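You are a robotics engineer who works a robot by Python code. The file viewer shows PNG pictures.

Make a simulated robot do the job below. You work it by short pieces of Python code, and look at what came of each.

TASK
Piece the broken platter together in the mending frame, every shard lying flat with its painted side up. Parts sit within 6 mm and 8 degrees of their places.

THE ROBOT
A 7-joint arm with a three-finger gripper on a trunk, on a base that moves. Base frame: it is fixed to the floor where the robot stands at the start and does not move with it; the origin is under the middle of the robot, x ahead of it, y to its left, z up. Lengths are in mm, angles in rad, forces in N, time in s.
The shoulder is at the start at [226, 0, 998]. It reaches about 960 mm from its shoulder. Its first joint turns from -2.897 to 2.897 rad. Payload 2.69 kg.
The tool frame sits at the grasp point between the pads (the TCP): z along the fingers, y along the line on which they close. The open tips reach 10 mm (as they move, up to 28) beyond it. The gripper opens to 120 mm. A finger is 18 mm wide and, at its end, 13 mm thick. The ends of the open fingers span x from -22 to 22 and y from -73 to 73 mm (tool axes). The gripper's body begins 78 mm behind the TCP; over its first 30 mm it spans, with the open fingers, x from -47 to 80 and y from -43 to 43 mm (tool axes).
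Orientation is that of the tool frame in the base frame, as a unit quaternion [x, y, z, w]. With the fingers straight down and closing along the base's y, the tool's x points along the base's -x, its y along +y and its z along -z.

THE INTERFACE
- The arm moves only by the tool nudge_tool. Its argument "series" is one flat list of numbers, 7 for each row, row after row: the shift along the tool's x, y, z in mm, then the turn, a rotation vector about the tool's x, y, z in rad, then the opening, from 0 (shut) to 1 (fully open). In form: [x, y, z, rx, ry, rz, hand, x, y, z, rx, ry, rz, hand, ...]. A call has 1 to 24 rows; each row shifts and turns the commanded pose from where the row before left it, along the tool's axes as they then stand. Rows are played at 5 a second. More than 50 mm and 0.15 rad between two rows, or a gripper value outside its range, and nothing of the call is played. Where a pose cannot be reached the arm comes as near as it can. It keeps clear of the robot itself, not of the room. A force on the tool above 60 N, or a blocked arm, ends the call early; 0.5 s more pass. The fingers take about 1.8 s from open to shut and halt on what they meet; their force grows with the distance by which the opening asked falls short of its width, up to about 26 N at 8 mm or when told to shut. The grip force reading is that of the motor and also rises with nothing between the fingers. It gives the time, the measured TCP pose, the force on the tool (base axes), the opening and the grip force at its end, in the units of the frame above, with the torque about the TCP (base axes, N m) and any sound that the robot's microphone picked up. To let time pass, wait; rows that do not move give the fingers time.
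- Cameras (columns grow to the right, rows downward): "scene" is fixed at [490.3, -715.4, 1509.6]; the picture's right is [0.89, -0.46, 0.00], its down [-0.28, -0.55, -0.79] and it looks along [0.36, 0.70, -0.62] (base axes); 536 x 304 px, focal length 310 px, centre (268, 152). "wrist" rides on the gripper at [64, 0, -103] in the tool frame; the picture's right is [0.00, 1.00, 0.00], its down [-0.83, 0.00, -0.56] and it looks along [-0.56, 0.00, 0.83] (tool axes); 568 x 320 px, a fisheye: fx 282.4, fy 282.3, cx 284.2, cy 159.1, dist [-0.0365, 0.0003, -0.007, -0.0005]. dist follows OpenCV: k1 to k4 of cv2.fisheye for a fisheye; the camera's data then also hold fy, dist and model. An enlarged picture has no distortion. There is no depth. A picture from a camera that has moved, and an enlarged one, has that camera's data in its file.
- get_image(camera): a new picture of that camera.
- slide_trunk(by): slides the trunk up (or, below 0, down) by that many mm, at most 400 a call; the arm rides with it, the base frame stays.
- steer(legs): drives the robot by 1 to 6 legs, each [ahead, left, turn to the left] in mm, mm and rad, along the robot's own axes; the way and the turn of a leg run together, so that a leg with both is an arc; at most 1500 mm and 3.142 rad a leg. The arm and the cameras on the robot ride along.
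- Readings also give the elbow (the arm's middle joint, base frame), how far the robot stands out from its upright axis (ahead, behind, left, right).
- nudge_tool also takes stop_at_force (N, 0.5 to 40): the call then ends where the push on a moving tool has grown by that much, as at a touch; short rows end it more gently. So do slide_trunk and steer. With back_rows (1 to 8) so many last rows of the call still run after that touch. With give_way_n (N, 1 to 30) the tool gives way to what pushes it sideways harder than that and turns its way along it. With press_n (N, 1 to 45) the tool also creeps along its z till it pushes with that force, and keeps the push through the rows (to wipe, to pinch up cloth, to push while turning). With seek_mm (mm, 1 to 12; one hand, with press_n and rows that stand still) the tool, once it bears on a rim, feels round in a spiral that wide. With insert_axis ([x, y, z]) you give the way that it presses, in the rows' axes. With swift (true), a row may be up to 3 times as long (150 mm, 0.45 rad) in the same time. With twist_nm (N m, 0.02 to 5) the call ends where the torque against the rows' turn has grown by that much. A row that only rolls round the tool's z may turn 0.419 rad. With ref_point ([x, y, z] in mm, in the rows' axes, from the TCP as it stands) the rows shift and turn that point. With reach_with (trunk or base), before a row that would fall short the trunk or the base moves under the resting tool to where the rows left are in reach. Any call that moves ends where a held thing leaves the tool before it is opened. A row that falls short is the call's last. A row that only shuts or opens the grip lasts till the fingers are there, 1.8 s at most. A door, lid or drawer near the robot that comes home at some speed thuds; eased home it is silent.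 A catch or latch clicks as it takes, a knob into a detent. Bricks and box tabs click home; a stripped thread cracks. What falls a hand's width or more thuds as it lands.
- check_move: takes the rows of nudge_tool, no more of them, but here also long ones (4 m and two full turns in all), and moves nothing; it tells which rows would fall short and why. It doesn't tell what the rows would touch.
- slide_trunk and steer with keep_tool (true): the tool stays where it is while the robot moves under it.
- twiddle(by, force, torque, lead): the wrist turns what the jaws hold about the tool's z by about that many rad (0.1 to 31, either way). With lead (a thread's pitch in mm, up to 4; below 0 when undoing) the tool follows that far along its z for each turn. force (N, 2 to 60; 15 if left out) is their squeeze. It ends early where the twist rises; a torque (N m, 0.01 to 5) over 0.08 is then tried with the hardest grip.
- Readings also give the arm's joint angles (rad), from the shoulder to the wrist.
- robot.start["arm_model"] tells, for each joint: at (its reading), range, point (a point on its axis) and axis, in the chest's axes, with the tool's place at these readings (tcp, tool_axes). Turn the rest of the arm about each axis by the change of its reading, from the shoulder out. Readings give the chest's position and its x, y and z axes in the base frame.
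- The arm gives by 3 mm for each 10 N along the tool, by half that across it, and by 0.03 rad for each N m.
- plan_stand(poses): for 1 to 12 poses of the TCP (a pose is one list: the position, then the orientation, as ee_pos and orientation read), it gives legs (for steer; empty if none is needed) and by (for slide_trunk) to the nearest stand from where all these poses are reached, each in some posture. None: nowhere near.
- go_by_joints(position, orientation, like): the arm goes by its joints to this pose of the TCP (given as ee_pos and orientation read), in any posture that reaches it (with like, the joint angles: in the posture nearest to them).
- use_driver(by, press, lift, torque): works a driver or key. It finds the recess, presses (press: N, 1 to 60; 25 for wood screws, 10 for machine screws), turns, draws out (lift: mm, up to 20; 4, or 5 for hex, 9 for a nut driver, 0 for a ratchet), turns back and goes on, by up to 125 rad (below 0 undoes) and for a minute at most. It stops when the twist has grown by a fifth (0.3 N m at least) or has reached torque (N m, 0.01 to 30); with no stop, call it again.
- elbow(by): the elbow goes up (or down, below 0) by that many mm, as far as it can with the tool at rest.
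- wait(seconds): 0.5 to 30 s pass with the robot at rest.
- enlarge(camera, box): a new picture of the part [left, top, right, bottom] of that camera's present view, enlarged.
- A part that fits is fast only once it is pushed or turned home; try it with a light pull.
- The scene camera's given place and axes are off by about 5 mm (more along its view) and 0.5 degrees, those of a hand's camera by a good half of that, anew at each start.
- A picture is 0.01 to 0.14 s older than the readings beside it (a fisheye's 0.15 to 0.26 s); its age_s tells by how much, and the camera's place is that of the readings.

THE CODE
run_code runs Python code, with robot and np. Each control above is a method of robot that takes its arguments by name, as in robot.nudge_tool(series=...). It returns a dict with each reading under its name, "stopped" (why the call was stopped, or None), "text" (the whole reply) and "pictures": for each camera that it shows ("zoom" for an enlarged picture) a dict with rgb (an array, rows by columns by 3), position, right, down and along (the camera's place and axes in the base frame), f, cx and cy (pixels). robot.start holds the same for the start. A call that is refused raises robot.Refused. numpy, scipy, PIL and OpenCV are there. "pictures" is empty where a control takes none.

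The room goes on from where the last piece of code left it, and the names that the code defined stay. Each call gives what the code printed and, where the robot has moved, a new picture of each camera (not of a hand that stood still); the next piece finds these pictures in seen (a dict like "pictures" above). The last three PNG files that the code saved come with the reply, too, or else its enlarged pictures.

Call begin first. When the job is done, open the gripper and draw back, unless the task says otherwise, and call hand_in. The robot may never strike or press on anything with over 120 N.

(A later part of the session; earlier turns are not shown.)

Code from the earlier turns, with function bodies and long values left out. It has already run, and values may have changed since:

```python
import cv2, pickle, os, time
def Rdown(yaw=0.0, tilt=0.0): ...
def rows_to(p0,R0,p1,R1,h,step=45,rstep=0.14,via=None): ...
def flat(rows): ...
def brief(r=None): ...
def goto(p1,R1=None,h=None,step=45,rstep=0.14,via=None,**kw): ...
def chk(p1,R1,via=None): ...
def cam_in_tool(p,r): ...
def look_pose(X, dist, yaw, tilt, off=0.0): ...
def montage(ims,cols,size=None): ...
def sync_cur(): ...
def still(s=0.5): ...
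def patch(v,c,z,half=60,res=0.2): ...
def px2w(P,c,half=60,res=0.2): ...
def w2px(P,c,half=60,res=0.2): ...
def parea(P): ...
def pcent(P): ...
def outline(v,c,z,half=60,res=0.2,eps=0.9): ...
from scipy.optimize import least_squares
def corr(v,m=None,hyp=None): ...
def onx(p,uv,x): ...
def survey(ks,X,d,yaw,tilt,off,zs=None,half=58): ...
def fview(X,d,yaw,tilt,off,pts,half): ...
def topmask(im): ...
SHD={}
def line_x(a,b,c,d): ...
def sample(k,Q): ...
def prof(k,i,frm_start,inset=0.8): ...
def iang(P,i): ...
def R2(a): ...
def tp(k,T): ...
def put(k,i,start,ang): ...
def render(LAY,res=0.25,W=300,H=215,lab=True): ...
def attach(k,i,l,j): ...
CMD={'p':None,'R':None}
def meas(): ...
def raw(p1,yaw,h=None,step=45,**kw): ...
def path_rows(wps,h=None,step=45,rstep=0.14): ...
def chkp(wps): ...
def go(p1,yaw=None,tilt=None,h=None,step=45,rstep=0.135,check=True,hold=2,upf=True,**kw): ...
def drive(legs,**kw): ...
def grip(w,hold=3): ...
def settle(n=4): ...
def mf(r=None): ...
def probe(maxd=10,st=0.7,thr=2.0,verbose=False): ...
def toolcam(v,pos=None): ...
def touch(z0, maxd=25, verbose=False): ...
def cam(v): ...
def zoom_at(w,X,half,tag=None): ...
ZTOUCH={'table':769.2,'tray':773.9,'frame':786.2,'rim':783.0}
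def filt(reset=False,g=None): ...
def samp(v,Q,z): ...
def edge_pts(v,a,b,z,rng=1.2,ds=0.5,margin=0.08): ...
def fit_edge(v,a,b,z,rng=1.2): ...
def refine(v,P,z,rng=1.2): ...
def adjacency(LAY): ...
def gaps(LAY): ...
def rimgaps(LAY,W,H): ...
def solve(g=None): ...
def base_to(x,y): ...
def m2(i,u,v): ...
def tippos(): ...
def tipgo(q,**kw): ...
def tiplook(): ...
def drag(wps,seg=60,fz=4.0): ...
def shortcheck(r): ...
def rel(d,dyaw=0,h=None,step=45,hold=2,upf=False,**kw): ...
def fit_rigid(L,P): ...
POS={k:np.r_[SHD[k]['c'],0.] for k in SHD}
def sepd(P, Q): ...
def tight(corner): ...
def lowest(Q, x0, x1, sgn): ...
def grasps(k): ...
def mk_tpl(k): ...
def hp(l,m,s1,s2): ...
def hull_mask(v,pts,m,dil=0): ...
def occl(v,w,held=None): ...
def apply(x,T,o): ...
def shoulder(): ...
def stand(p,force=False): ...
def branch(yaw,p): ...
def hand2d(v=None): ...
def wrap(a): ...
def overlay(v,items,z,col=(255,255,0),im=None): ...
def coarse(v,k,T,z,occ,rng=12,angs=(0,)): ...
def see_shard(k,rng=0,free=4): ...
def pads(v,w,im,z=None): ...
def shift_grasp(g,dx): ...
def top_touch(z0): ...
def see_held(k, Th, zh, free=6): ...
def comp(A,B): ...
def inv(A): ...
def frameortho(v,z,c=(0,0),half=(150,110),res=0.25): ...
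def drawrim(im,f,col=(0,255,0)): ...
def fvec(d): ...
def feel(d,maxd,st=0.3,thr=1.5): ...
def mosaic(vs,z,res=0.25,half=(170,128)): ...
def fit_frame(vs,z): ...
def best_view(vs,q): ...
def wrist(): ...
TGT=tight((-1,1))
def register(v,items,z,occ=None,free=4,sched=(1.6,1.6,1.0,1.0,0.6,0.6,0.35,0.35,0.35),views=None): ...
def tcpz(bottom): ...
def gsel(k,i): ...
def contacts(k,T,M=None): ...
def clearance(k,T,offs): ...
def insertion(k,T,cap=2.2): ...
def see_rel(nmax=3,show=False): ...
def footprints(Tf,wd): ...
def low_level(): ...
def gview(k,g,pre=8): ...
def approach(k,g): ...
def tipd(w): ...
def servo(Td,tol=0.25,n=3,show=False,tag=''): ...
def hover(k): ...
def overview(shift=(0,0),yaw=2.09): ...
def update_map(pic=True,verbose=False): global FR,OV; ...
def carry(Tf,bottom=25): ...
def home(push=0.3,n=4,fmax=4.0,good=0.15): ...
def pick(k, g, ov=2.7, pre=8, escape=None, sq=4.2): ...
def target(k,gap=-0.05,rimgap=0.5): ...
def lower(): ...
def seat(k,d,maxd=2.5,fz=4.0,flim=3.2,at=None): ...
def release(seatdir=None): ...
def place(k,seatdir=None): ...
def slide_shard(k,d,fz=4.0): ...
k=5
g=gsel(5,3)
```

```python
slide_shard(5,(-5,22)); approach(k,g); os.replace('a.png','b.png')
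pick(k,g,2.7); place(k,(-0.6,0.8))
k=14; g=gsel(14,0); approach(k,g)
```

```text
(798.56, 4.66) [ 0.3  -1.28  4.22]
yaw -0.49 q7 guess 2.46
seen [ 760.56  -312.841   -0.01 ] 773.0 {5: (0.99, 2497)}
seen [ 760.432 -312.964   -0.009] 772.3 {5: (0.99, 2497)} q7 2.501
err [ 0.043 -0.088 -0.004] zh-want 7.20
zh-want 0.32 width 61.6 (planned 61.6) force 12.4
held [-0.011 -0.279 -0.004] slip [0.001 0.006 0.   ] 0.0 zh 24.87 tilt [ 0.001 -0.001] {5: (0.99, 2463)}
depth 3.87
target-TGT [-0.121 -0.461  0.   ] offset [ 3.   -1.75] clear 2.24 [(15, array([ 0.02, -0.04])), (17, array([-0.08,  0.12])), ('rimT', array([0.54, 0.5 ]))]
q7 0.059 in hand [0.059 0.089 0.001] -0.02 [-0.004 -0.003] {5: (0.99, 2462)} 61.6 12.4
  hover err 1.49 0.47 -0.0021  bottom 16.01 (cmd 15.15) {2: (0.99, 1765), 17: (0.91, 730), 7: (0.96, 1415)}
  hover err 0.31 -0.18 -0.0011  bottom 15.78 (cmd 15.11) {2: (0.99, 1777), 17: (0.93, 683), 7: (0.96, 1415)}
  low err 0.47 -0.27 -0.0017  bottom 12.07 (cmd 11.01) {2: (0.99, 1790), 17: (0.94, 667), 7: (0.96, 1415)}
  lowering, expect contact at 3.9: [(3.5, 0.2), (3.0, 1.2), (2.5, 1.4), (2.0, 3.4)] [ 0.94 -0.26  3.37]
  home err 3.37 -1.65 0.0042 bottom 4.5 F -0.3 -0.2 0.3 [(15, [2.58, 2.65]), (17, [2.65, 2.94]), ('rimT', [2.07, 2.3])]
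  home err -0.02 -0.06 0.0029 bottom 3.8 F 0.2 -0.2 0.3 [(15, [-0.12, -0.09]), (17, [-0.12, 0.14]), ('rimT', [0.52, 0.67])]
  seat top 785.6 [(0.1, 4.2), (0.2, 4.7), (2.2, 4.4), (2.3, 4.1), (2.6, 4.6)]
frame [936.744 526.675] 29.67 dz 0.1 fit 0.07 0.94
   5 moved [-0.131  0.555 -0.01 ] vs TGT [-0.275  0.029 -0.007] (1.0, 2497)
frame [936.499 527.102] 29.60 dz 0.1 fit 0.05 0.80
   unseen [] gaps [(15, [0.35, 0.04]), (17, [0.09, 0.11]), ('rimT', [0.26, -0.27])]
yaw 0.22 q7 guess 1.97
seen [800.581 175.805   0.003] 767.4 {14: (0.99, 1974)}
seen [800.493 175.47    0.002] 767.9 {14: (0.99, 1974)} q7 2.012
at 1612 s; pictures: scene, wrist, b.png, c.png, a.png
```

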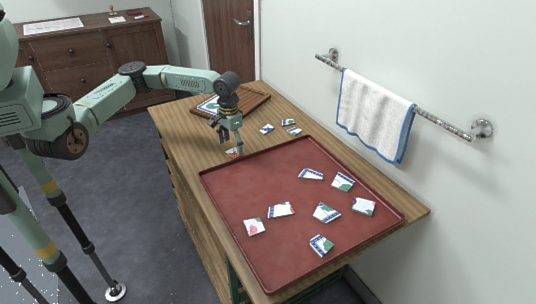

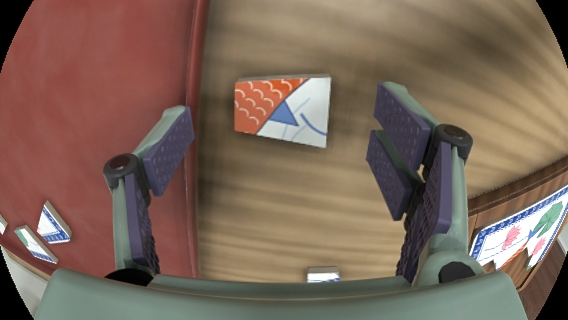

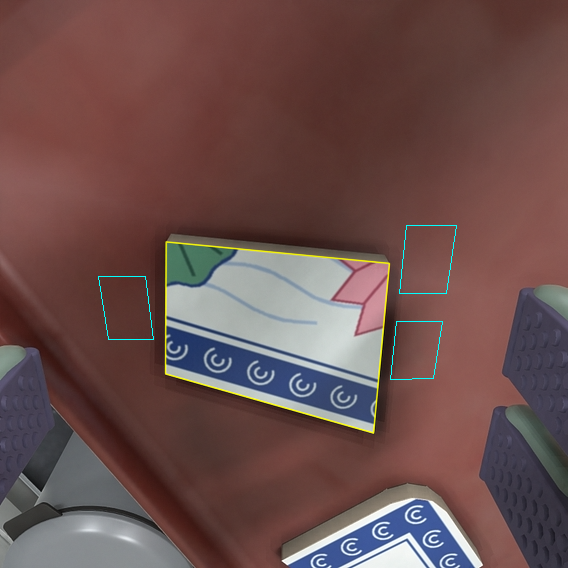

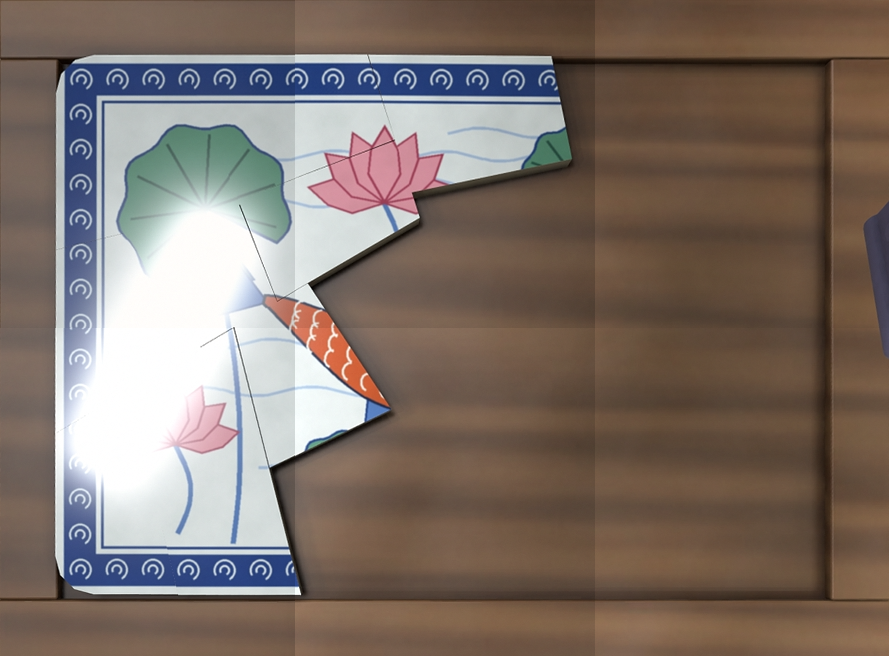

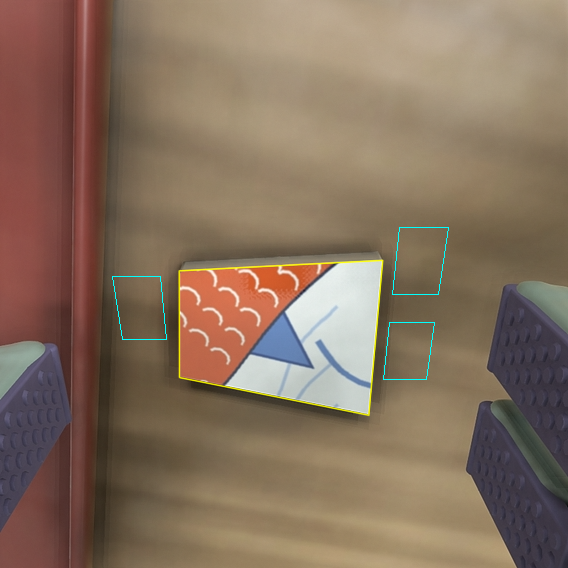

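```python
def slide_shard(k,d,fz=4.0):
    zt=ZTOUCH[SHD[k]['on']]; q=POS[k][:2]
    rel([0,0,max(zt+20,795)+28-CMD['p'][2]]); grip(4,8); rel([*(q-CMD['p'][:2]),0],step=10); rel([0,0,zt+3.5+tipd(4)-CMD['p'][2]],step=4)
    L=probe(8,0.6,fz-0.5); r=rel([*d,0],step=3,hold=3); print(L[-1],mf()); rel([0,0,10],step=2); POS[k]=POS[k]+[*d,0]
slide_shard(14,(0,20)); approach(k,g)
pick(k,g,2.7); place(k,(-0.75,0.65))
k=9; g=gsel(9,0); approach(k,g)
```

```text
(793.86, 4.17) [ 0.28 -0.42  2.54]
yaw 0.23 q7 guess 2.01
seen [800.533 192.003   0.001] 767.0 {14: (1.0, 1974)}
seen [801.149 191.798  -0.003] 767.0 {14: (0.99, 1974)} q7 2.042
err [ 1.048  0.444 -0.001] zh-want 8.25
zh-want -0.04 width 56.2 (planned 56.1) force 12.7
held [-0.516 -0.253 -0.005] slip [-0.025 -0.017  0.   ] -0.03 zh 24.88 tilt [ 0.    -0.002] {14: (0.98, 1940)}
depth 4.31
target-TGT [-0.388  0.361 -0.002] offset [ 3.25 -0.75] clear 2.23 [(2, array([-0.06,  0.04])), (17, array([-0.07,  0.16]))]
q7 1.218 in hand [-0.103  0.01   0.001] -0.01 [-0.003 -0.004] {14: (0.97, 1940)} 56.2 12.2
  hover err 1.19 -1.35 0.0001  bottom 15.21 (cmd 15.39) {2: (0.99, 1875), 7: (0.91, 1415), 0: (1.0, 3240)}
  hover err 0.12 0.30 0.0001  bottom 15.03 (cmd 15.41) {2: (0.99, 1879), 7: (0.91, 1415), 0: (1.0, 3240)}
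  low err -0.08 0.12 -0.0001  bottom 10.34 (cmd 10.98) {2: (0.99, 1876), 7: (0.92, 1415), 0: (1.0, 3240)}
  lowering, expect contact at 4.3: [(5.5, -0.3), (5.0, -0.1), (4.5, -0.2), (4.0, 1.9)] [0.38 0.1  1.89]
  home err 3.36 -0.65 0.0004 bottom 4.4 F 0.0 0.5 -0.4 [(2, [2.39, 2.47]), (17, [2.17, 2.42])]
  home err 0.17 0.08 0.0006 bottom 4.9 F -0.2 0.2 -0.6 [(2, [0.14, 0.21]), (17, [-0.07, 0.19])]
  home err 0.17 0.03 0.0002 bottom 4.8 F -0.5 0.2 0.1 [(2, [0.11, 0.19]), (17, [-0.02, 0.22])]
  home err -0.15 0.01 0.0039 bottom 4.7 F 1.1 0.8 -0.0 [(2, [-0.07, -0.18]), (17, [-0.26, 0.16])]
  seat top 787.1 [(0.2, 4.5), (2.0, 4.2), (2.1, 4.4), (2.1, 4.5), (2.4, 4.3)]
frame [936.74  526.013] 29.49 dz 1.0 fit 0.08 0.94
   2 moved [-0.38  -0.229  0.002] vs TGT [-0.655  0.283 -0.001] (1.0, 1879)
   14 moved [-0.559 -0.104 -0.004] vs TGT [-1.092  0.269 -0.002] (1.0, 1966)
frame [936.46  525.838] 29.60 dz 0.4 fit 0.05 0.79
   unseen [] gaps [(2, [-0.3, -0.11]), (17, [0.04, -0.01])]
yaw 0.74 q7 guess 1.35
seen [1057.919 -262.324   -0.01 ] 772.4 {9: (0.99, 3137)}
seen [1058.326 -262.3     -0.011] 772.6 {9: (0.99, 3137)} q7 1.616
at 1749 s; pictures: scene, wrist, c.png, a.png
```

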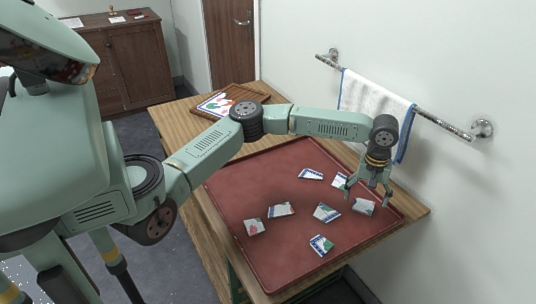

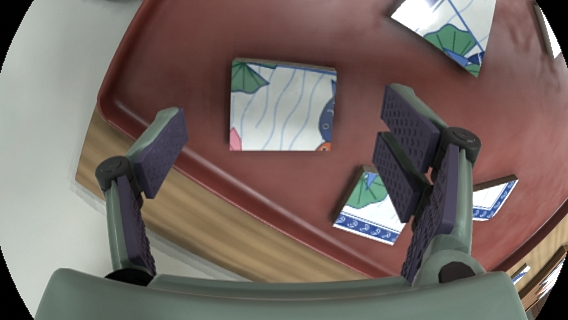

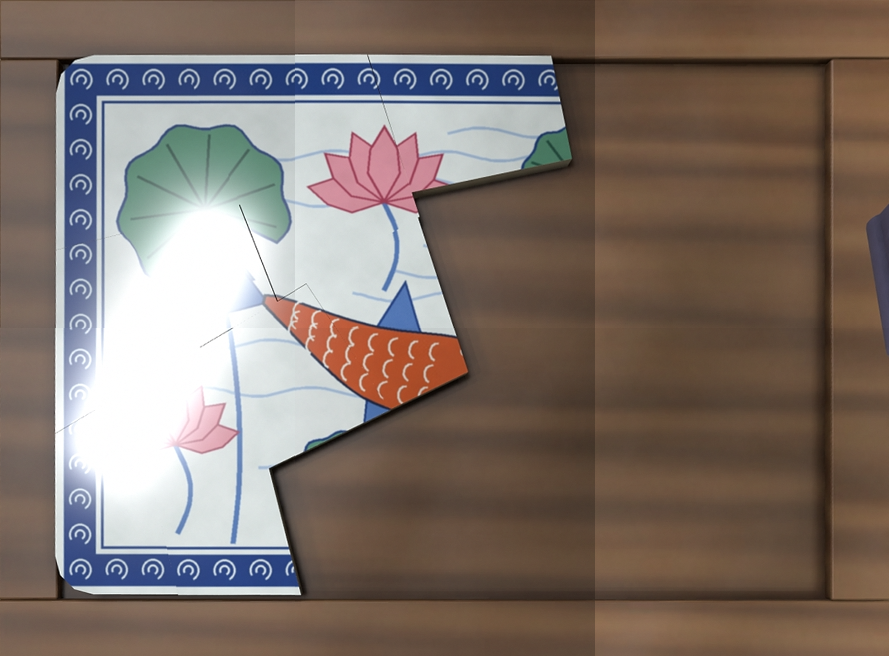

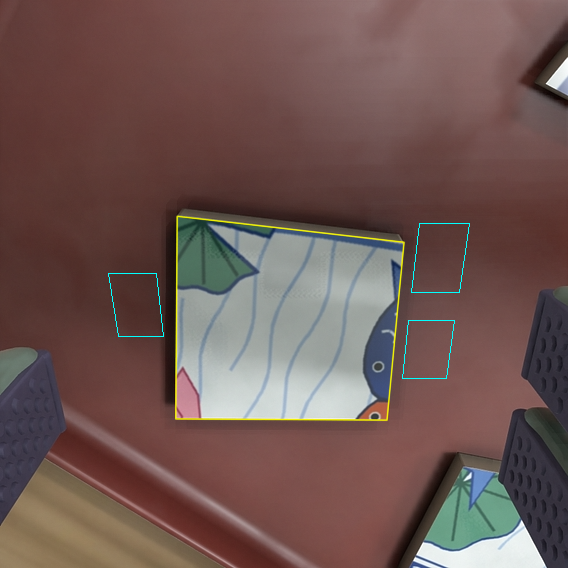

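```python
def target(k,gap=0.0,rimgap=0.5):
    def f(T):
        r=[]
        for l,gs,n in contacts(k,T):
            g0=rimgap if l in ('rimT','rimS') else gap
            for g_ in gs: r.append((g_-g0)*(5 if g_<g0 else (0 if l=='rimS' else 1)))
        return np.r_[r,(T[:2]-TGT[k][:2])*0.3,(T[2]-TGT[k][2])*70]
    return least_squares(f,TGT[k]).x
pick(k,g,2.8); place(k,(-0.1,1))
k=18; g=gsel(18,3); approach(k,g)
```

```text
err [-0.136 -0.705 -0.001] zh-want 8.35
zh-want -0.43 width 62.1 (planned 61.7) force 12.4
held [-0.653 -0.254 -0.006] slip [0.035 0.004 0.   ] -0.01 zh 23.97 tilt [ 0.002 -0.   ] {9: (0.96, 3099)}
depth 4.69
target-TGT [-0.742  0.161 -0.004] offset [ 3.   -1.75] clear 2.30 [(5, array([0.02, 0.02])), (17, array([-0.01, -0.02])), (14, array([0.57, 0.32]))]
q7 -1.546 in hand [ 0.015 -0.064  0.   ] -0.08 [-0.003  0.002] {9: (0.97, 3097)} 62.1 11.9
  hover err 1.31 -1.14 -0.0013  bottom 16.02 (cmd 15.74) {14: (1.0, 1447), 5: (0.99, 933), 2: (1.0, 1879)}
  hover err 0.50 0.06 -0.0020  bottom 16.63 (cmd 15.71) {5: (0.99, 903), 14: (1.0, 1397), 17: (0.87, 1291)}
  low err 0.18 -0.05 -0.0012  bottom 11.41 (cmd 11.07) {14: (1.0, 1600), 5: (0.99, 886), 17: (0.9, 1273)}
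  lowering, expect contact at 4.7: [(4.6, -0.2), (4.1, 0.1), (3.6, 0.3), (3.1, 3.0)] [0.56 0.17 3.01]
  home err 3.21 -1.48 -0.0007 bottom 4.9 F 0.0 0.1 0.3 [(5, [2.11, 2.15]), (17, [2.62, 2.6]), (14, [3.18, 2.89])]
  home err 0.38 -0.80 -0.0017 bottom 4.3 F 0.7 0.3 -0.1 [(5, [0.83, 0.93]), (17, [0.16, 0.13]), (14, [0.72, 0.37])]
  home err 0.09 -0.04 -0.0032 bottom 5.0 F 1.1 0.4 -0.0 [(5, [-0.02, 0.16]), (17, [0.17, 0.13]), (14, [0.72, 0.29])]
  seat top 786.1 [(1.9, 4.8), (2.0, 4.4), (2.7, 4.5), (2.8, 4.3), (2.8, 4.4)]
frame [936.904 525.327] 29.65 dz -0.2 fit 0.06 0.91
   9 moved [ 0.133 -0.102 -0.003] vs TGT [-0.517  0.021 -0.01 ] (0.99, 3137)
frame [935.062 525.551] 29.58 dz 0.1 fit 0.06 0.80
   unseen [] gaps [(5, [0.03, 0.42]), (17, [0.21, 0.17]), (14, [0.57, 0.07])]
yaw -0.3 q7 guess 2.5
seen [1094.702  268.65     0.001] 768.0 {18: (1.0, 1816)}
seen [1094.636  267.994    0.002] 767.8 {18: (1.0, 1816)} q7 2.899
at 1873 s; pictures: scene, wrist, c.png, a.png
```

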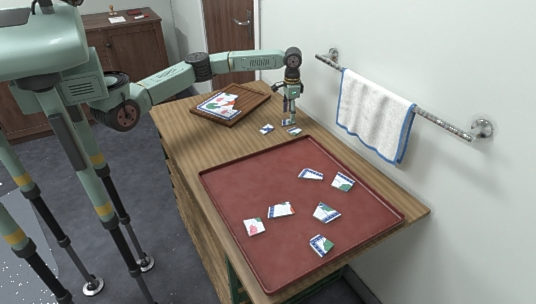

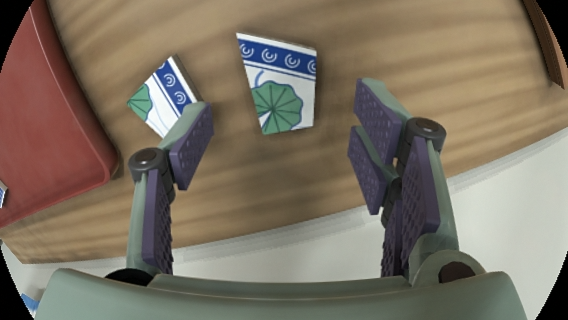

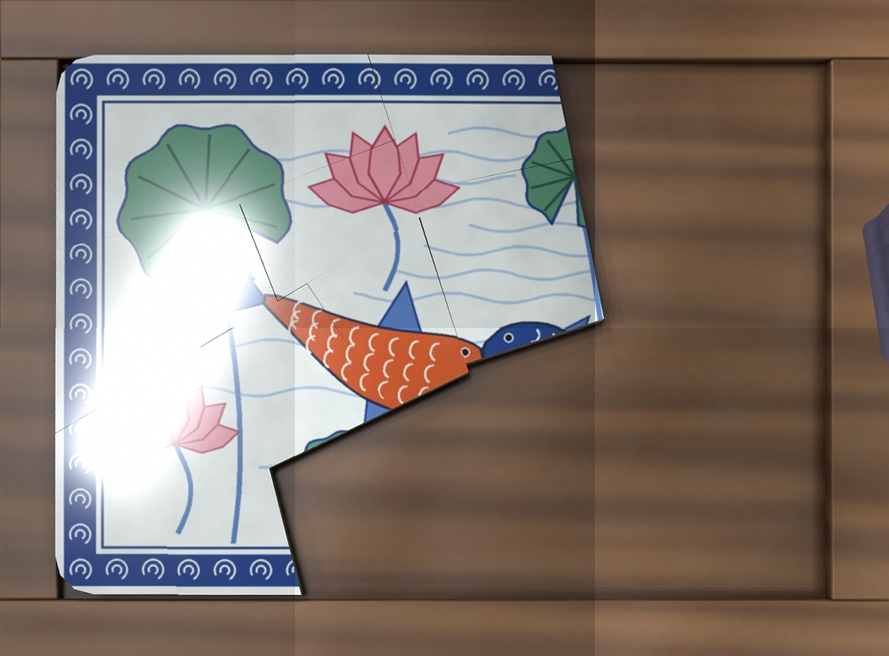

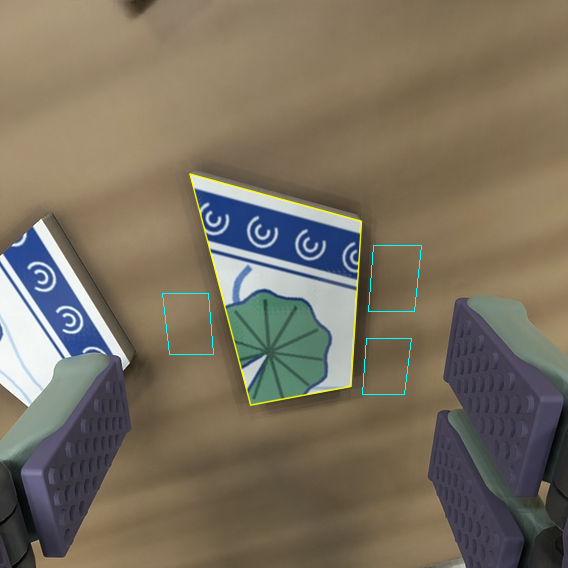

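```python
pick(k,g,3.0); place(k,(-0.7,0.7))
k=4; g=gsel(4,3); approach(k,g)
```

```text
err [-0.033  0.462 -0.   ] zh-want 7.75
zh-want -0.61 width 37.1 (planned 37.2) force 10.4
held [-0.286 -0.336 -0.003] slip [ 0.004 -0.037 -0.   ] 0.01 zh 24.25 tilt [-0.     0.002] {18: (0.99, 1782)}
depth 5.19
target-TGT [-0.505  0.547 -0.001] offset [ 4.5  -0.25] clear 2.21 [(12, array([ 0.08, -0.  ])), (2, array([0.04, 0.02])), ('rimS', array([2.65, 2.75]))]
q7 0.302 in hand [-0.028 -0.025 -0.001] 0.02 [0.001 0.   ] {18: (0.99, 1785)} 37.1 10.0
  hover err -1.29 -0.27 -0.0026  bottom 14.97 (cmd 14.86) {2: (1.0, 1520), 13: (1.0, 729), 12: (0.91, 293)}
  hover err -0.43 0.27 -0.0027  bottom 15.81 (cmd 14.87) {2: (1.0, 1478), 13: (1.0, 769), 12: (0.89, 303)}
  low err -0.32 0.16 -0.0036  bottom 11.03 (cmd 11.04) {2: (1.0, 1598), 13: (1.0, 759), 12: (0.94, 268)}
  lowering, expect contact at 5.2: [(6.5, 0.0), (6.0, -0.1), (5.5, 0.0), (5.0, 1.8)] [0.38 0.12 1.82]
  home err 4.47 0.00 -0.0044 bottom 6.7 F 0.0 0.1 -0.5 [(12, [4.33, 4.45]), (2, [1.9, 2.02]), ('rimS', [2.71, 2.62])]
  home err 0.31 -0.27 -0.0046 bottom 6.2 F 0.1 0.1 -0.5 [(12, [0.22, 0.35]), (2, [0.35, 0.48]), ('rimS', [2.44, 2.34])]
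  home err 0.02 0.09 0.0029 bottom 6.0 F 2.9 -0.2 -0.0 [(12, [0.18, -0.03]), (2, [0.01, -0.1]), ('rimS', [2.69, 2.93])]
  seat top 786.2 [(-0.2, 4.8), (0.4, 4.8), (2.2, 4.7), (2.5, 4.5), (2.4, 4.6)]
frame [936.825 525.765] 29.67 dz 0.3 fit 0.07 0.92
   18 moved [-0.151 -0.111 -0.005] vs TGT [-0.636  0.525 -0.003] (1.0, 1816)
   unseen [] gaps [(12, [0.13, 0.09]), (2, [0.07, 0.1]), ('rimS', [2.66, 2.66])]
yaw -0.12 q7 guess 2.32
seen [ 818.567 -160.082   -0.011] 772.0 {4: (1.0, 3011)}
seen [ 818.368 -159.661   -0.01 ] 772.0 {4: (0.99, 3011)} q7 2.367
at 1978 s; pictures: scene, wrist, c.png, a.png
```

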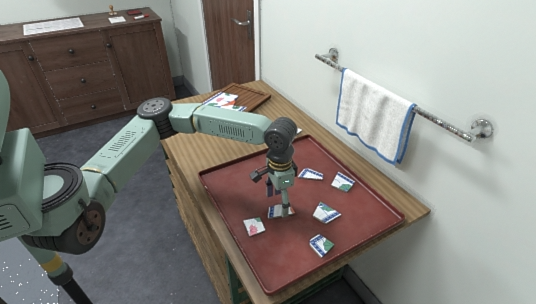

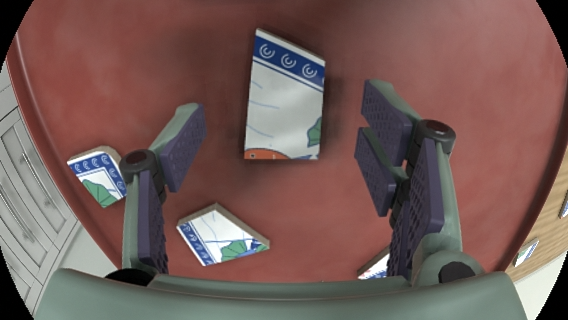

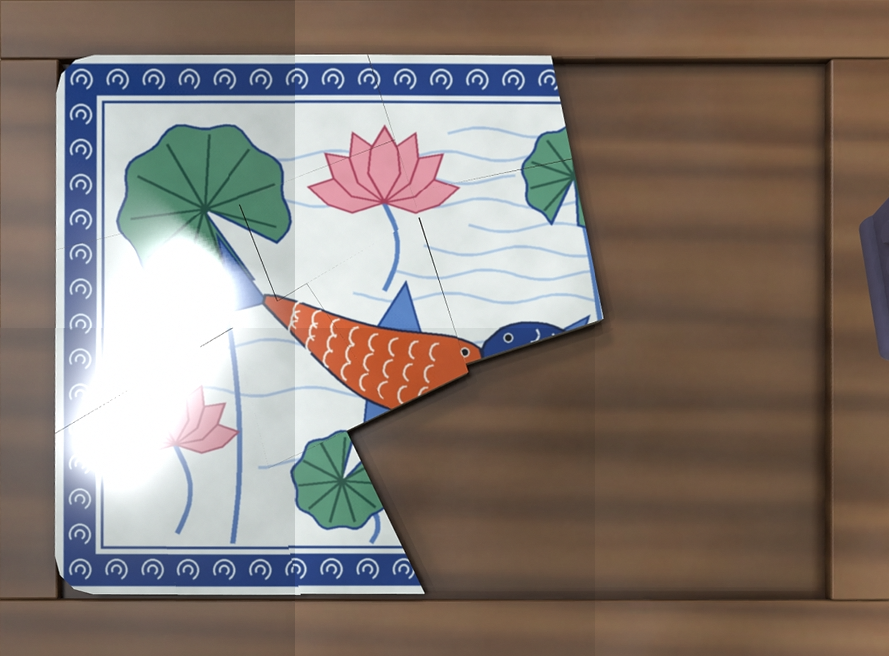

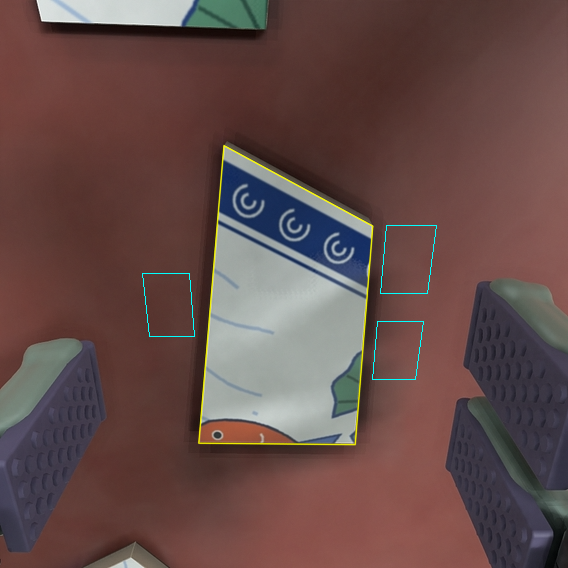

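```python
pick(k,g,2.8); place(k,(-0.6,0.8))
k=19; g=gsel(19,1); approach(k,g)
```

```text
err [ 0.251 -0.139  0.003] zh-want 9.09
zh-want 0.35 width 43.8 (planned 44.3) force 10.4
held [ 0.505 -0.355 -0.   ] slip [-0.036  0.029  0.   ] 0.02 zh 25.44 tilt [-0.003  0.004] {4: (0.98, 2968)}
depth 4.09
target-TGT [-0.647  0.423 -0.002] offset [5.25 0.  ] clear 2.28 [(18, array([-0.01,  0.22])), (14, array([0.07, 0.16])), (2, array([ 0.  , -0.01])), ('rimS', array([2.41, 2.42]))]
q7 -0.227 in hand [-0.055  0.114  0.001] 0.02 [ 0.001 -0.009] {4: (0.95, 2966)} 43.8 10.5
  in-hand change [ 0.165 -0.004 -0.     0.399] {4: (0.94, 2970)}
  hover err 1.23 -1.42 -0.0025  bottom 15.07 (cmd 14.39) {14: (1.0, 1677), 17: (0.99, 1813), 2: (1.0, 718)}
  hover err 0.49 -0.14 -0.0016  bottom 15.67 (cmd 14.34) {14: (0.99, 1611), 17: (0.98, 1813), 2: (0.99, 689)}
  low err 0.00 0.58 -0.0024  bottom 11.86 (cmd 11.06) {14: (0.99, 1687), 17: (0.99, 1813), 2: (0.99, 704)}
  lowering, expect contact at 4.1: [(3.6, 0.4), (3.1, 0.5), (2.6, 0.6), (2.1, 2.8)] [0.33 0.35 2.84]
  home err 5.57 0.53 -0.0014 bottom 4.7 F -0.1 -0.1 0.1 [(18, [5.29, 5.42]), (14, [2.04, 2.09]), (2, [1.92, 1.93]), ('rimS', [2.95, 2.89])]
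  home err 0.42 -0.90 -0.0021 bottom 4.5 F -0.2 -0.3 -0.1 [(18, [0.06, 0.15]), (14, [1.12, 1.15]), (2, [0.96, 0.98]), ('rimS', [1.52, 1.44])]
  home err -0.10 0.00 -0.0021 bottom 4.1 F 0.3 -0.5 0.0 [(18, [-0.02, 0.07]), (14, [0.08, 0.1]), (2, [-0.09, -0.06]), ('rimS', [2.43, 2.35])]
  seat top 785.6 [(0.1, 5.0), (-0.3, 4.8), (2.1, 4.4), (1.8, 4.3), (2.5, 4.3)]
frame [935.545 525.242] 29.61 dz -0.6 fit 0.05 0.95
   4 moved [0.053 0.    0.002] vs TGT [-0.692  0.426 -0.002] (1.0, 3011)
frame [936.166 526.615] 29.75 dz 0.2 fit 0.04 0.80
   unseen [] gaps [(18, [-0.12, 0.08]), (14, [0.04, 0.12]), (2, [-0.11, -0.12]), ('rimS', [2.41, 2.42])]
yaw 1.89 q7 guess 0.31
seen [1084.512  197.255   -0.001] 767.7 {19: (1.0, 1652)}
seen [1084.34   196.805    0.001] 767.7 {19: (1.0, 1652)} q7 0.651
at 2103 s; pictures: scene, wrist, c.png, a.png
```

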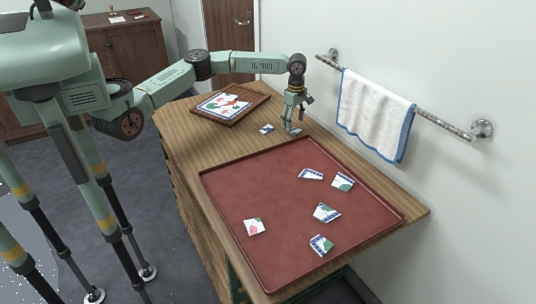

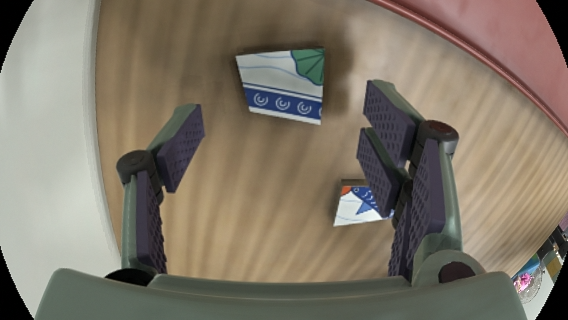

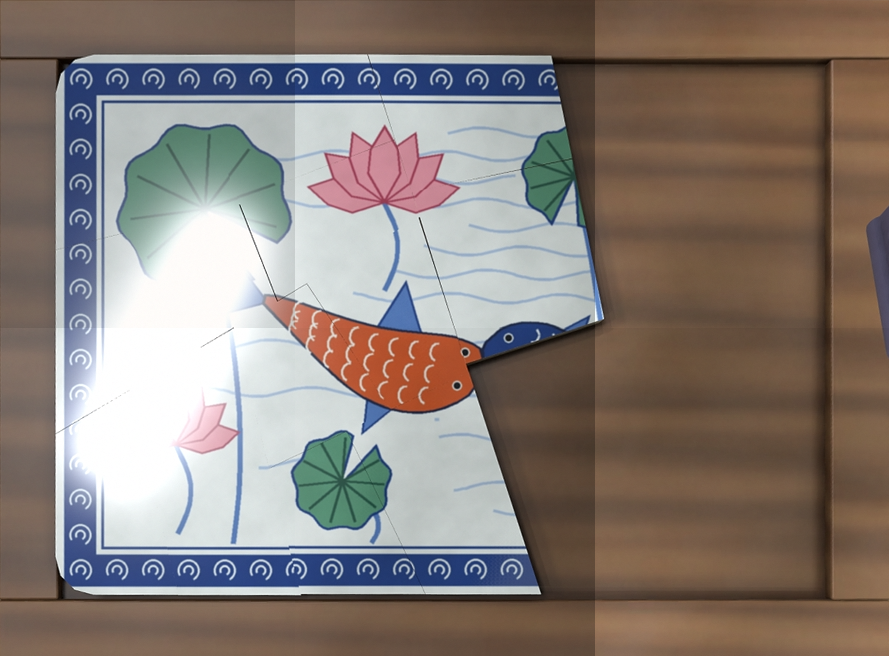

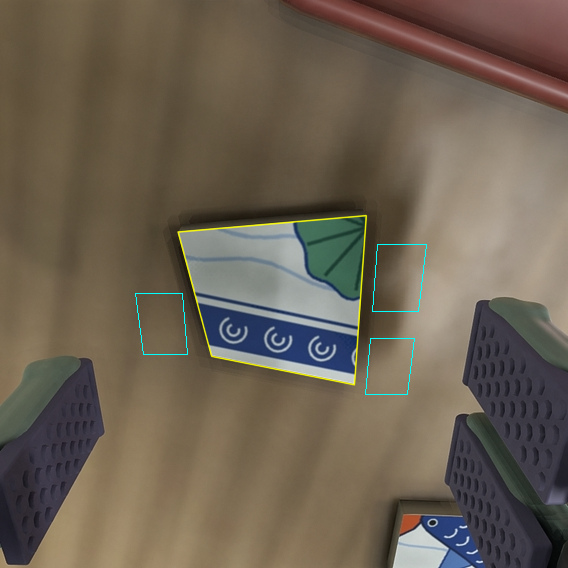

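```python
pick(k,g,2.9); place(k,(-0.5,0.85))
k=3; g=gsel(3,0); approach(k,g)
```

```text
err [-0.373 -0.255  0.001] zh-want 8.00
zh-want 0.45 width 45.7 (planned 45.5) force 10.1
held [-0.4   -0.291 -0.006] slip [-0.017 -0.013 -0.   ] -0.02 zh 25.59 tilt [-0.002  0.002] {19: (0.99, 1631)}
depth 3.97
target-TGT [-0.245 -0.561 -0.003] offset [ 2.75 -1.75] clear 2.24 [(5, array([ 0.11, -0.02])), (9, array([0.25, 0.22])), ('rimT', array([0.66, 0.49]))]
q7 0.236 in hand [-2.291 -0.202 -0.001] 0.39 [-0.01   0.009] {19: (0.99, 1631)} 45.2 9.6
  in-hand change [-0.172 -0.023 -0.001 -0.429] {19: (0.99, 1630)}
  hover err 1.31 -2.90 0.0001  bottom 14.97 (cmd 14.83) {9: (0.78, 2846), 14: (1.0, 1866), 17: (0.96, 1813)}
  hover err -0.15 -0.67 -0.0002  bottom 15.29 (cmd 14.88) {9: (0.59, 2741), 17: (0.96, 1813), 14: (1.0, 1793)}
  low err -0.54 0.24 0.0001  bottom 10.59 (cmd 10.83) {9: (0.69, 2739), 17: (0.96, 1813), 14: (1.0, 1778)}
  lowering, expect contact at 4.0: [(4.3, -0.2), (3.8, 0.5), (3.3, 0.2), (2.8, 2.9)] [-1.29  1.    2.89]
  home err 3.38 -1.48 -0.0005 bottom 4.3 F 0.0 -0.2 0.2 [(5, [3.11, 3.0]), (9, [3.25, 3.21]), ('rimT', [2.15, 1.96])]
  home err -0.06 -0.21 0.0013 bottom 3.8 F 2.5 0.4 0.1 [(5, [0.02, -0.15]), (9, [0.18, 0.14]), ('rimT', [0.85, 0.74])]
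  home err -0.03 -0.23 0.0007 bottom 3.8 F 2.6 0.5 0.3 [(5, [0.04, -0.12]), (9, [0.19, 0.15]), ('rimT', [0.87, 0.74])]
  home err -0.14 0.40 0.0002 bottom 4.7 F 1.9 -0.6 -0.6 [(5, [0.06, -0.08]), (9, [0.21, 0.17]), ('rimT', [0.26, 0.1])]
  seat top 786.0 [(-0.4, 4.7), (1.9, 4.6), (1.8, 4.7), (2.4, 4.3), (2.2, 4.6)]
frame [935.632 525.58 ] 29.58 dz -0.1 fit 0.07 0.95
   19 moved [-0.092  0.44   0.002] vs TGT [-0.472  0.277 -0.   ] (1.0, 1652)
frame [935.285 525.959] 29.68 dz 0.1 fit 0.06 0.79
   unseen [] gaps [(5, [0.05, -0.01]), (9, [0.21, 0.18]), ('rimT', [-0.22, -0.28])]
yaw 1.45 q7 guess 0.75
seen [ 719.93  -176.706    0.003] 771.7 {3: (0.99, 2385)}
seen [ 719.107 -176.679    0.002] 771.3 {3: (0.99, 2385)} q7 0.745
at 2217 s; pictures: scene, wrist, c.png, a.png
```

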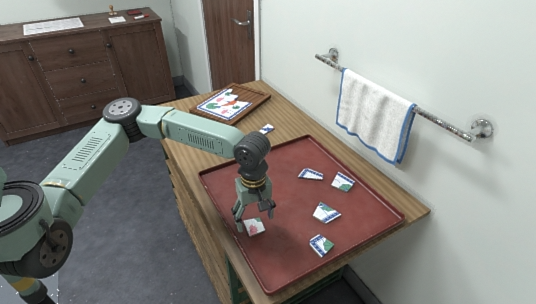

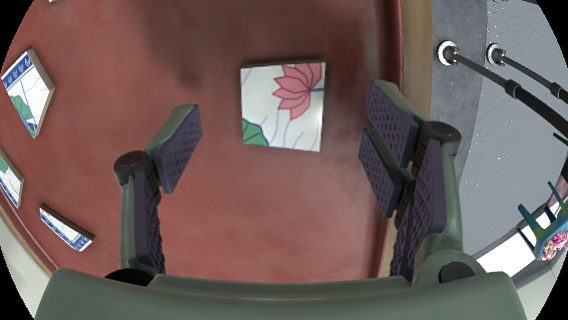

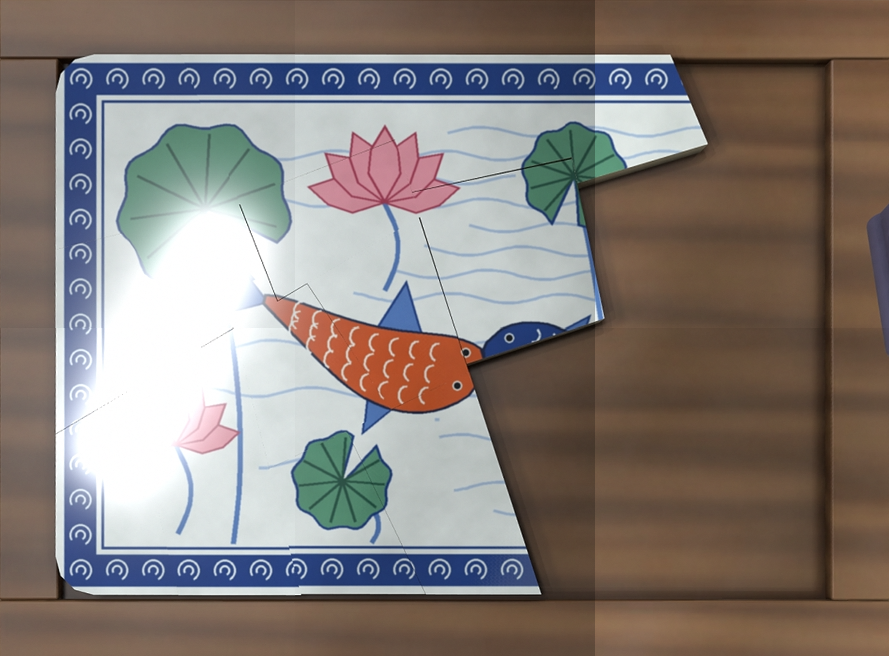

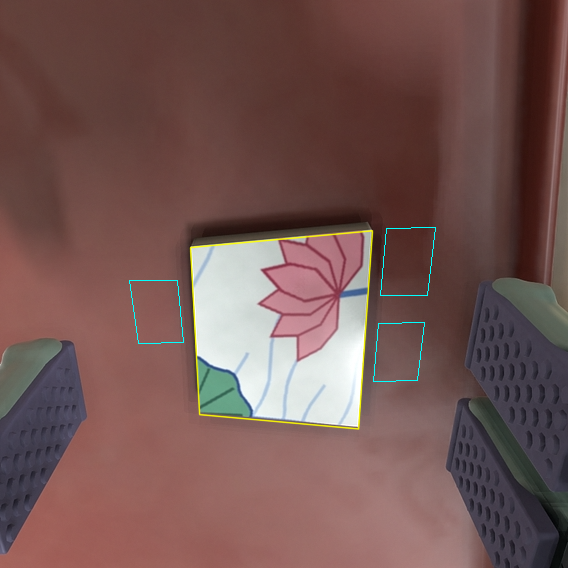

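```python
pick(k,g,3.0); place(k,(-0.5,0.85))
k=11; g=gsel(11,4); print(g); approach(k,g)
```

```text
err [-0.085 -0.157 -0.001] zh-want 8.30
zh-want -0.14 width 48.1 (planned 48.1) force 11.0
held [-0.446 -0.289 -0.003] slip [ 0.006 -0.058 -0.   ] 0.1 zh 24.71 tilt [-0.003 -0.002] {3: (0.97, 2330)}
depth 4.88
target-TGT [-0.515  0.425 -0.002] offset [ 2.75 -1.5 ] clear 2.23 [(19, array([-0.  ,  0.13])), (9, array([-0.  ,  0.07]))]
q7 -1.403 in hand [-0.159  0.01   0.   ] -0.02 [0.007 0.005] {3: (0.95, 2335)} 48.1 9.7
  hover err -0.86 -0.58 0.0002  bottom 14.50 (cmd 14.25) {9: (0.99, 2435), 19: (0.98, 494), 14: (1.0, 1974)}
  hover err 0.07 -0.06 -0.0003  bottom 14.36 (cmd 14.19) {9: (0.99, 2514), 19: (0.98, 444), 14: (1.0, 1974)}
  low err 0.17 -0.08 -0.0000  bottom 10.98 (cmd 10.96) {9: (0.99, 2624), 19: (0.98, 414), 14: (1.0, 1974)}
  lowering, expect contact at 4.9: [(5.0, 0.3), (4.5, 0.2), (4.0, -0.0), (3.5, 2.5)] [0.38 0.   2.5 ]
  home err 2.95 -1.91 -0.0002 bottom 5.4 F 0.1 -0.3 0.2 [(19, [2.68, 2.8]), (9, [2.51, 2.57])]
  home err 0.19 -0.10 -0.0007 bottom 5.7 F -0.4 -0.0 0.3 [(19, [0.17, 0.26]), (9, [0.18, 0.22])]
  home err -0.22 0.01 -0.0014 bottom 5.4 F 0.5 -2.5 0.3 [(19, [-0.04, 0.02]), (9, [-0.19, -0.18])]
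  seat top 786.1 [(0.2, 4.2), (1.8, 4.1), (1.9, 4.1), (2.0, 3.6), (2.1, 4.0)]
frame [935.023 525.78 ] 29.64 dz 0.5 fit 0.07 0.95
   3 moved [0.293 0.068 0.001] vs TGT [-0.447  0.505 -0.002] (0.99, 2385)
frame [936.114 526.026] 29.65 dz -0.0 fit 0.03 0.79
   unseen [] gaps [(19, [-0.07, 0.02]), (9, [0.08, 0.12])]
{'cost': np.float64(1.2191147245595997), 'i': 4, 'psi': np.float64(2.5056265865962843), 'x0': np.float64(0.0), 'w': np.float64(45.97508006288892), 'al': np.float64(-7.832640167098714), 'xc': np.float64(9.0), 'marg': np.float64(9.852576855943443), 'vert': False, 'o': array([2.425, 3.284])}
yaw 2.5 q7 guess -0.31
seen [991.34  -65.211  -0.012] 772.6 {11: (0.98, 2611)}
seen [991.746 -65.341  -0.01 ] 772.7 {11: (0.97, 2611)} q7 -0.164
at 2337 s; pictures: scene, wrist, c.png, a.png
```

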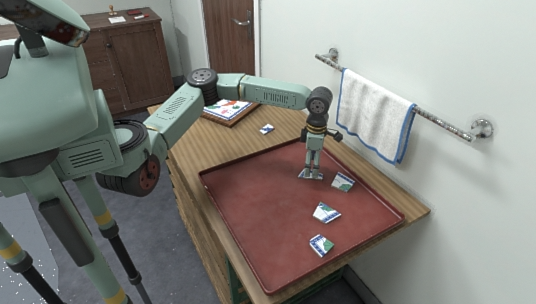

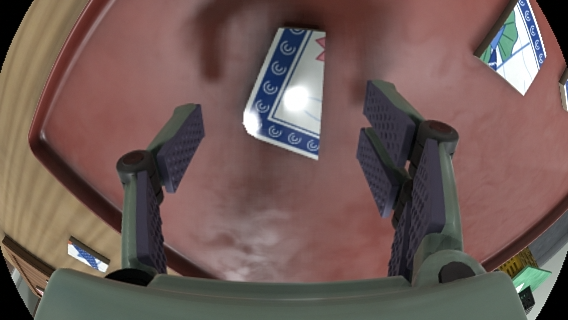

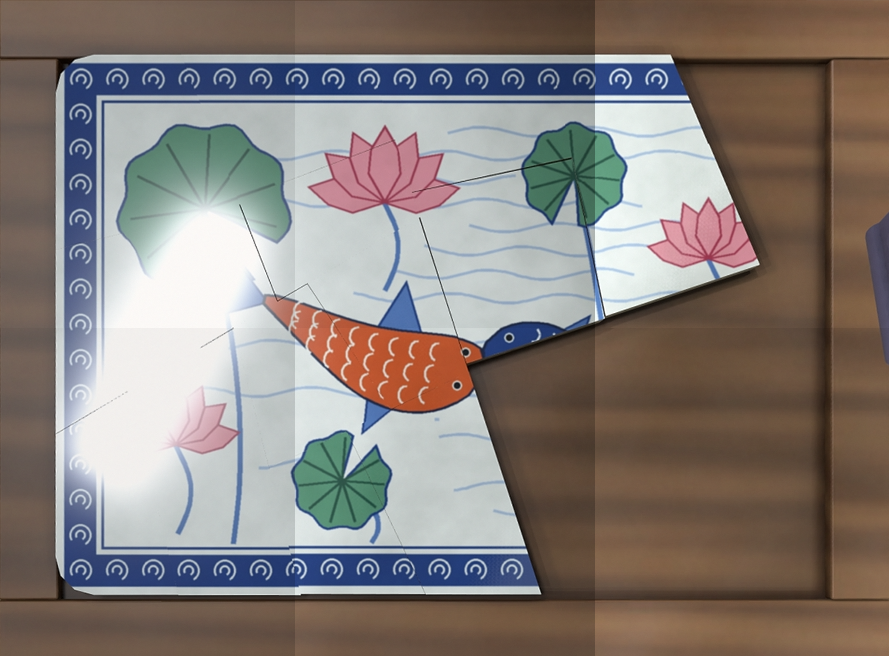

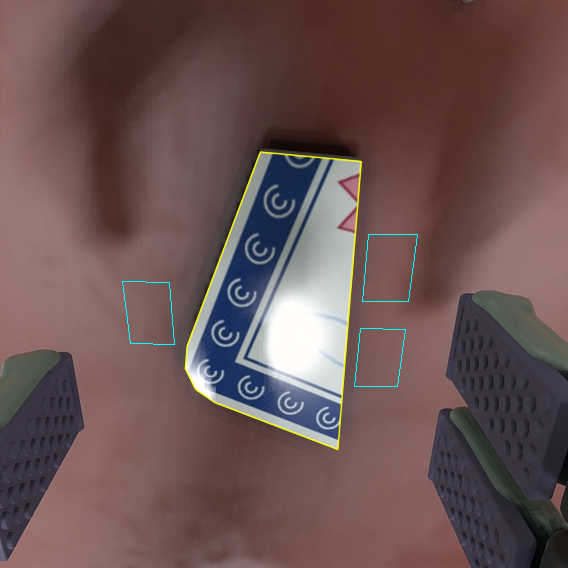

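```python
def regrasp(k,g,x0):
    g=dict(g); Q=SHD[k]['L']@R2(g['psi']); top=Q[g['i']][1]; c=lowest(Q,x0-9,x0+9,-1); y=-c[0]
    g.update(x0=x0,w=top-y,xc=c[1],al=c[2],o=R2(g['psi'])@np.array([x0,(top+y)/2])); print(g['w'],g['xc'],g['al']); return g
g=regrasp(11,g,10); pick(k,g,3.0); hover(k); lower(); home(); release((-0.3,0.95)); update_map()
k=16; g=gsel(16,1); print(grasps(16)[1]); g=gsel(16,2); approach(k,g)
```

```text
46.86458059447831 15.466114530630351 None
err [ 0.522 -0.33   0.002] zh-want 7.57
zh-want 0.02 width 47.2 (planned 46.9) force 10.0
held [ 0.605 -0.349  0.003] slip [ 0.042 -0.007 -0.   ] 0.03 zh 25.03 tilt [-0.001 -0.   ] {11: (0.97, 2587)}
depth 4.56
target-TGT [ 0.015 -0.544 -0.   ] offset [ 1.5  -0.75] clear 1.02 [(19, array([0.28, 0.41])), (3, array([ 0.13, -0.03])), ('rimT', array([0.49, 0.6 ])), ('rimS', array([2.52, 2.63]))]
q7 0.159 in hand [-0.015  0.07  -0.001] -0.01 [-0.003 -0.003] {11: (0.99, 2586)} 47.2 10.6
  hover err -0.83 -1.58 -0.0024  bottom 14.41 (cmd 14.77) {3: (0.62, 1418), 9: (1.0, 2861), 14: (0.94, 1974)}
  hover err -0.03 0.07 -0.0024  bottom 14.07 (cmd 14.80) {3: (0.72, 1533), 9: (1.0, 2925), 14: (0.95, 1974)}
  low err 0.18 -0.01 -0.0031  bottom 11.15 (cmd 11.04) {3: (0.67, 1520), 9: (1.0, 2930), 14: (0.96, 1974)}
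  lowering, expect contact at 4.6: [(4.5, 0.0), (4.0, -0.0), (3.5, 0.6), (3.0, 2.5)] [0.37 0.02 2.55]
  home err 1.51 -0.73 -0.0032 bottom 4.2 F -0.4 -0.4 0.6 [(19, [1.53, 1.54]), (3, [1.12, 1.11]), ('rimT', [1.25, 1.23]), ('rimS', [1.12, 1.06])]
  home err 0.27 -0.43 -0.0030 bottom 4.4 F 0.1 0.0 0.5 [(19, [0.49, 0.52]), (3, [0.1, 0.08]), ('rimT', [0.95, 0.94]), ('rimS', [2.36, 2.3])]
  home err -0.33 0.28 -0.0034 bottom 4.3 F 0.1 -0.8 0.4 [(19, [0.23, 0.24]), (3, [-0.2, -0.2]), ('rimT', [0.24, 0.21]), ('rimS', [2.98, 2.9])]
  seat top 786.6 [(-0.4, 4.4), (1.9, 4.0), (2.0, 4.2), (1.9, 4.2), (2.2, 4.5)]
frame [935.651 525.567] 29.71 dz -0.2 fit 0.05 0.95
   3 moved [-0.419 -0.095 -0.   ] vs TGT [-0.866  0.41  -0.002] (1.0, 2385)
   11 moved [0.281 0.476 0.001] vs TGT [-0.039  0.214 -0.003] (0.99, 2611)
frame [935.597 525.738] 29.64 dz 0.4 fit 0.04 0.79
   unseen [] gaps [(19, [0.77, 0.82]), (3, [0.71, 0.65]), ('rimT', [-0.25, -0.23]), ('rimS', [2.66, 2.64])]
{'cost': np.float64(0.6506061433831827), 'i': 1, 'psi': np.float64(1.7746679663184253), 'x0': np.float64(1.0), 'w': np.float64(62.26269316261311), 'al': np.float64(3.6112935953795153), 'xc': np.float64(-8.0), 'marg': np.float64(10.495782348079308), 'vert': False, 'o': array([-1.403,  0.731])}
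yaw 3.41 q7 guess -1.65
seen [987.123 262.864   0.001] 766.7 {16: (0.99, 2026)}
seen [987.673 263.302  -0.001] 766.5 {16: (0.99, 2026)} q7 -1.41
at 2441 s; pictures: scene, wrist, c.png, a.png
```

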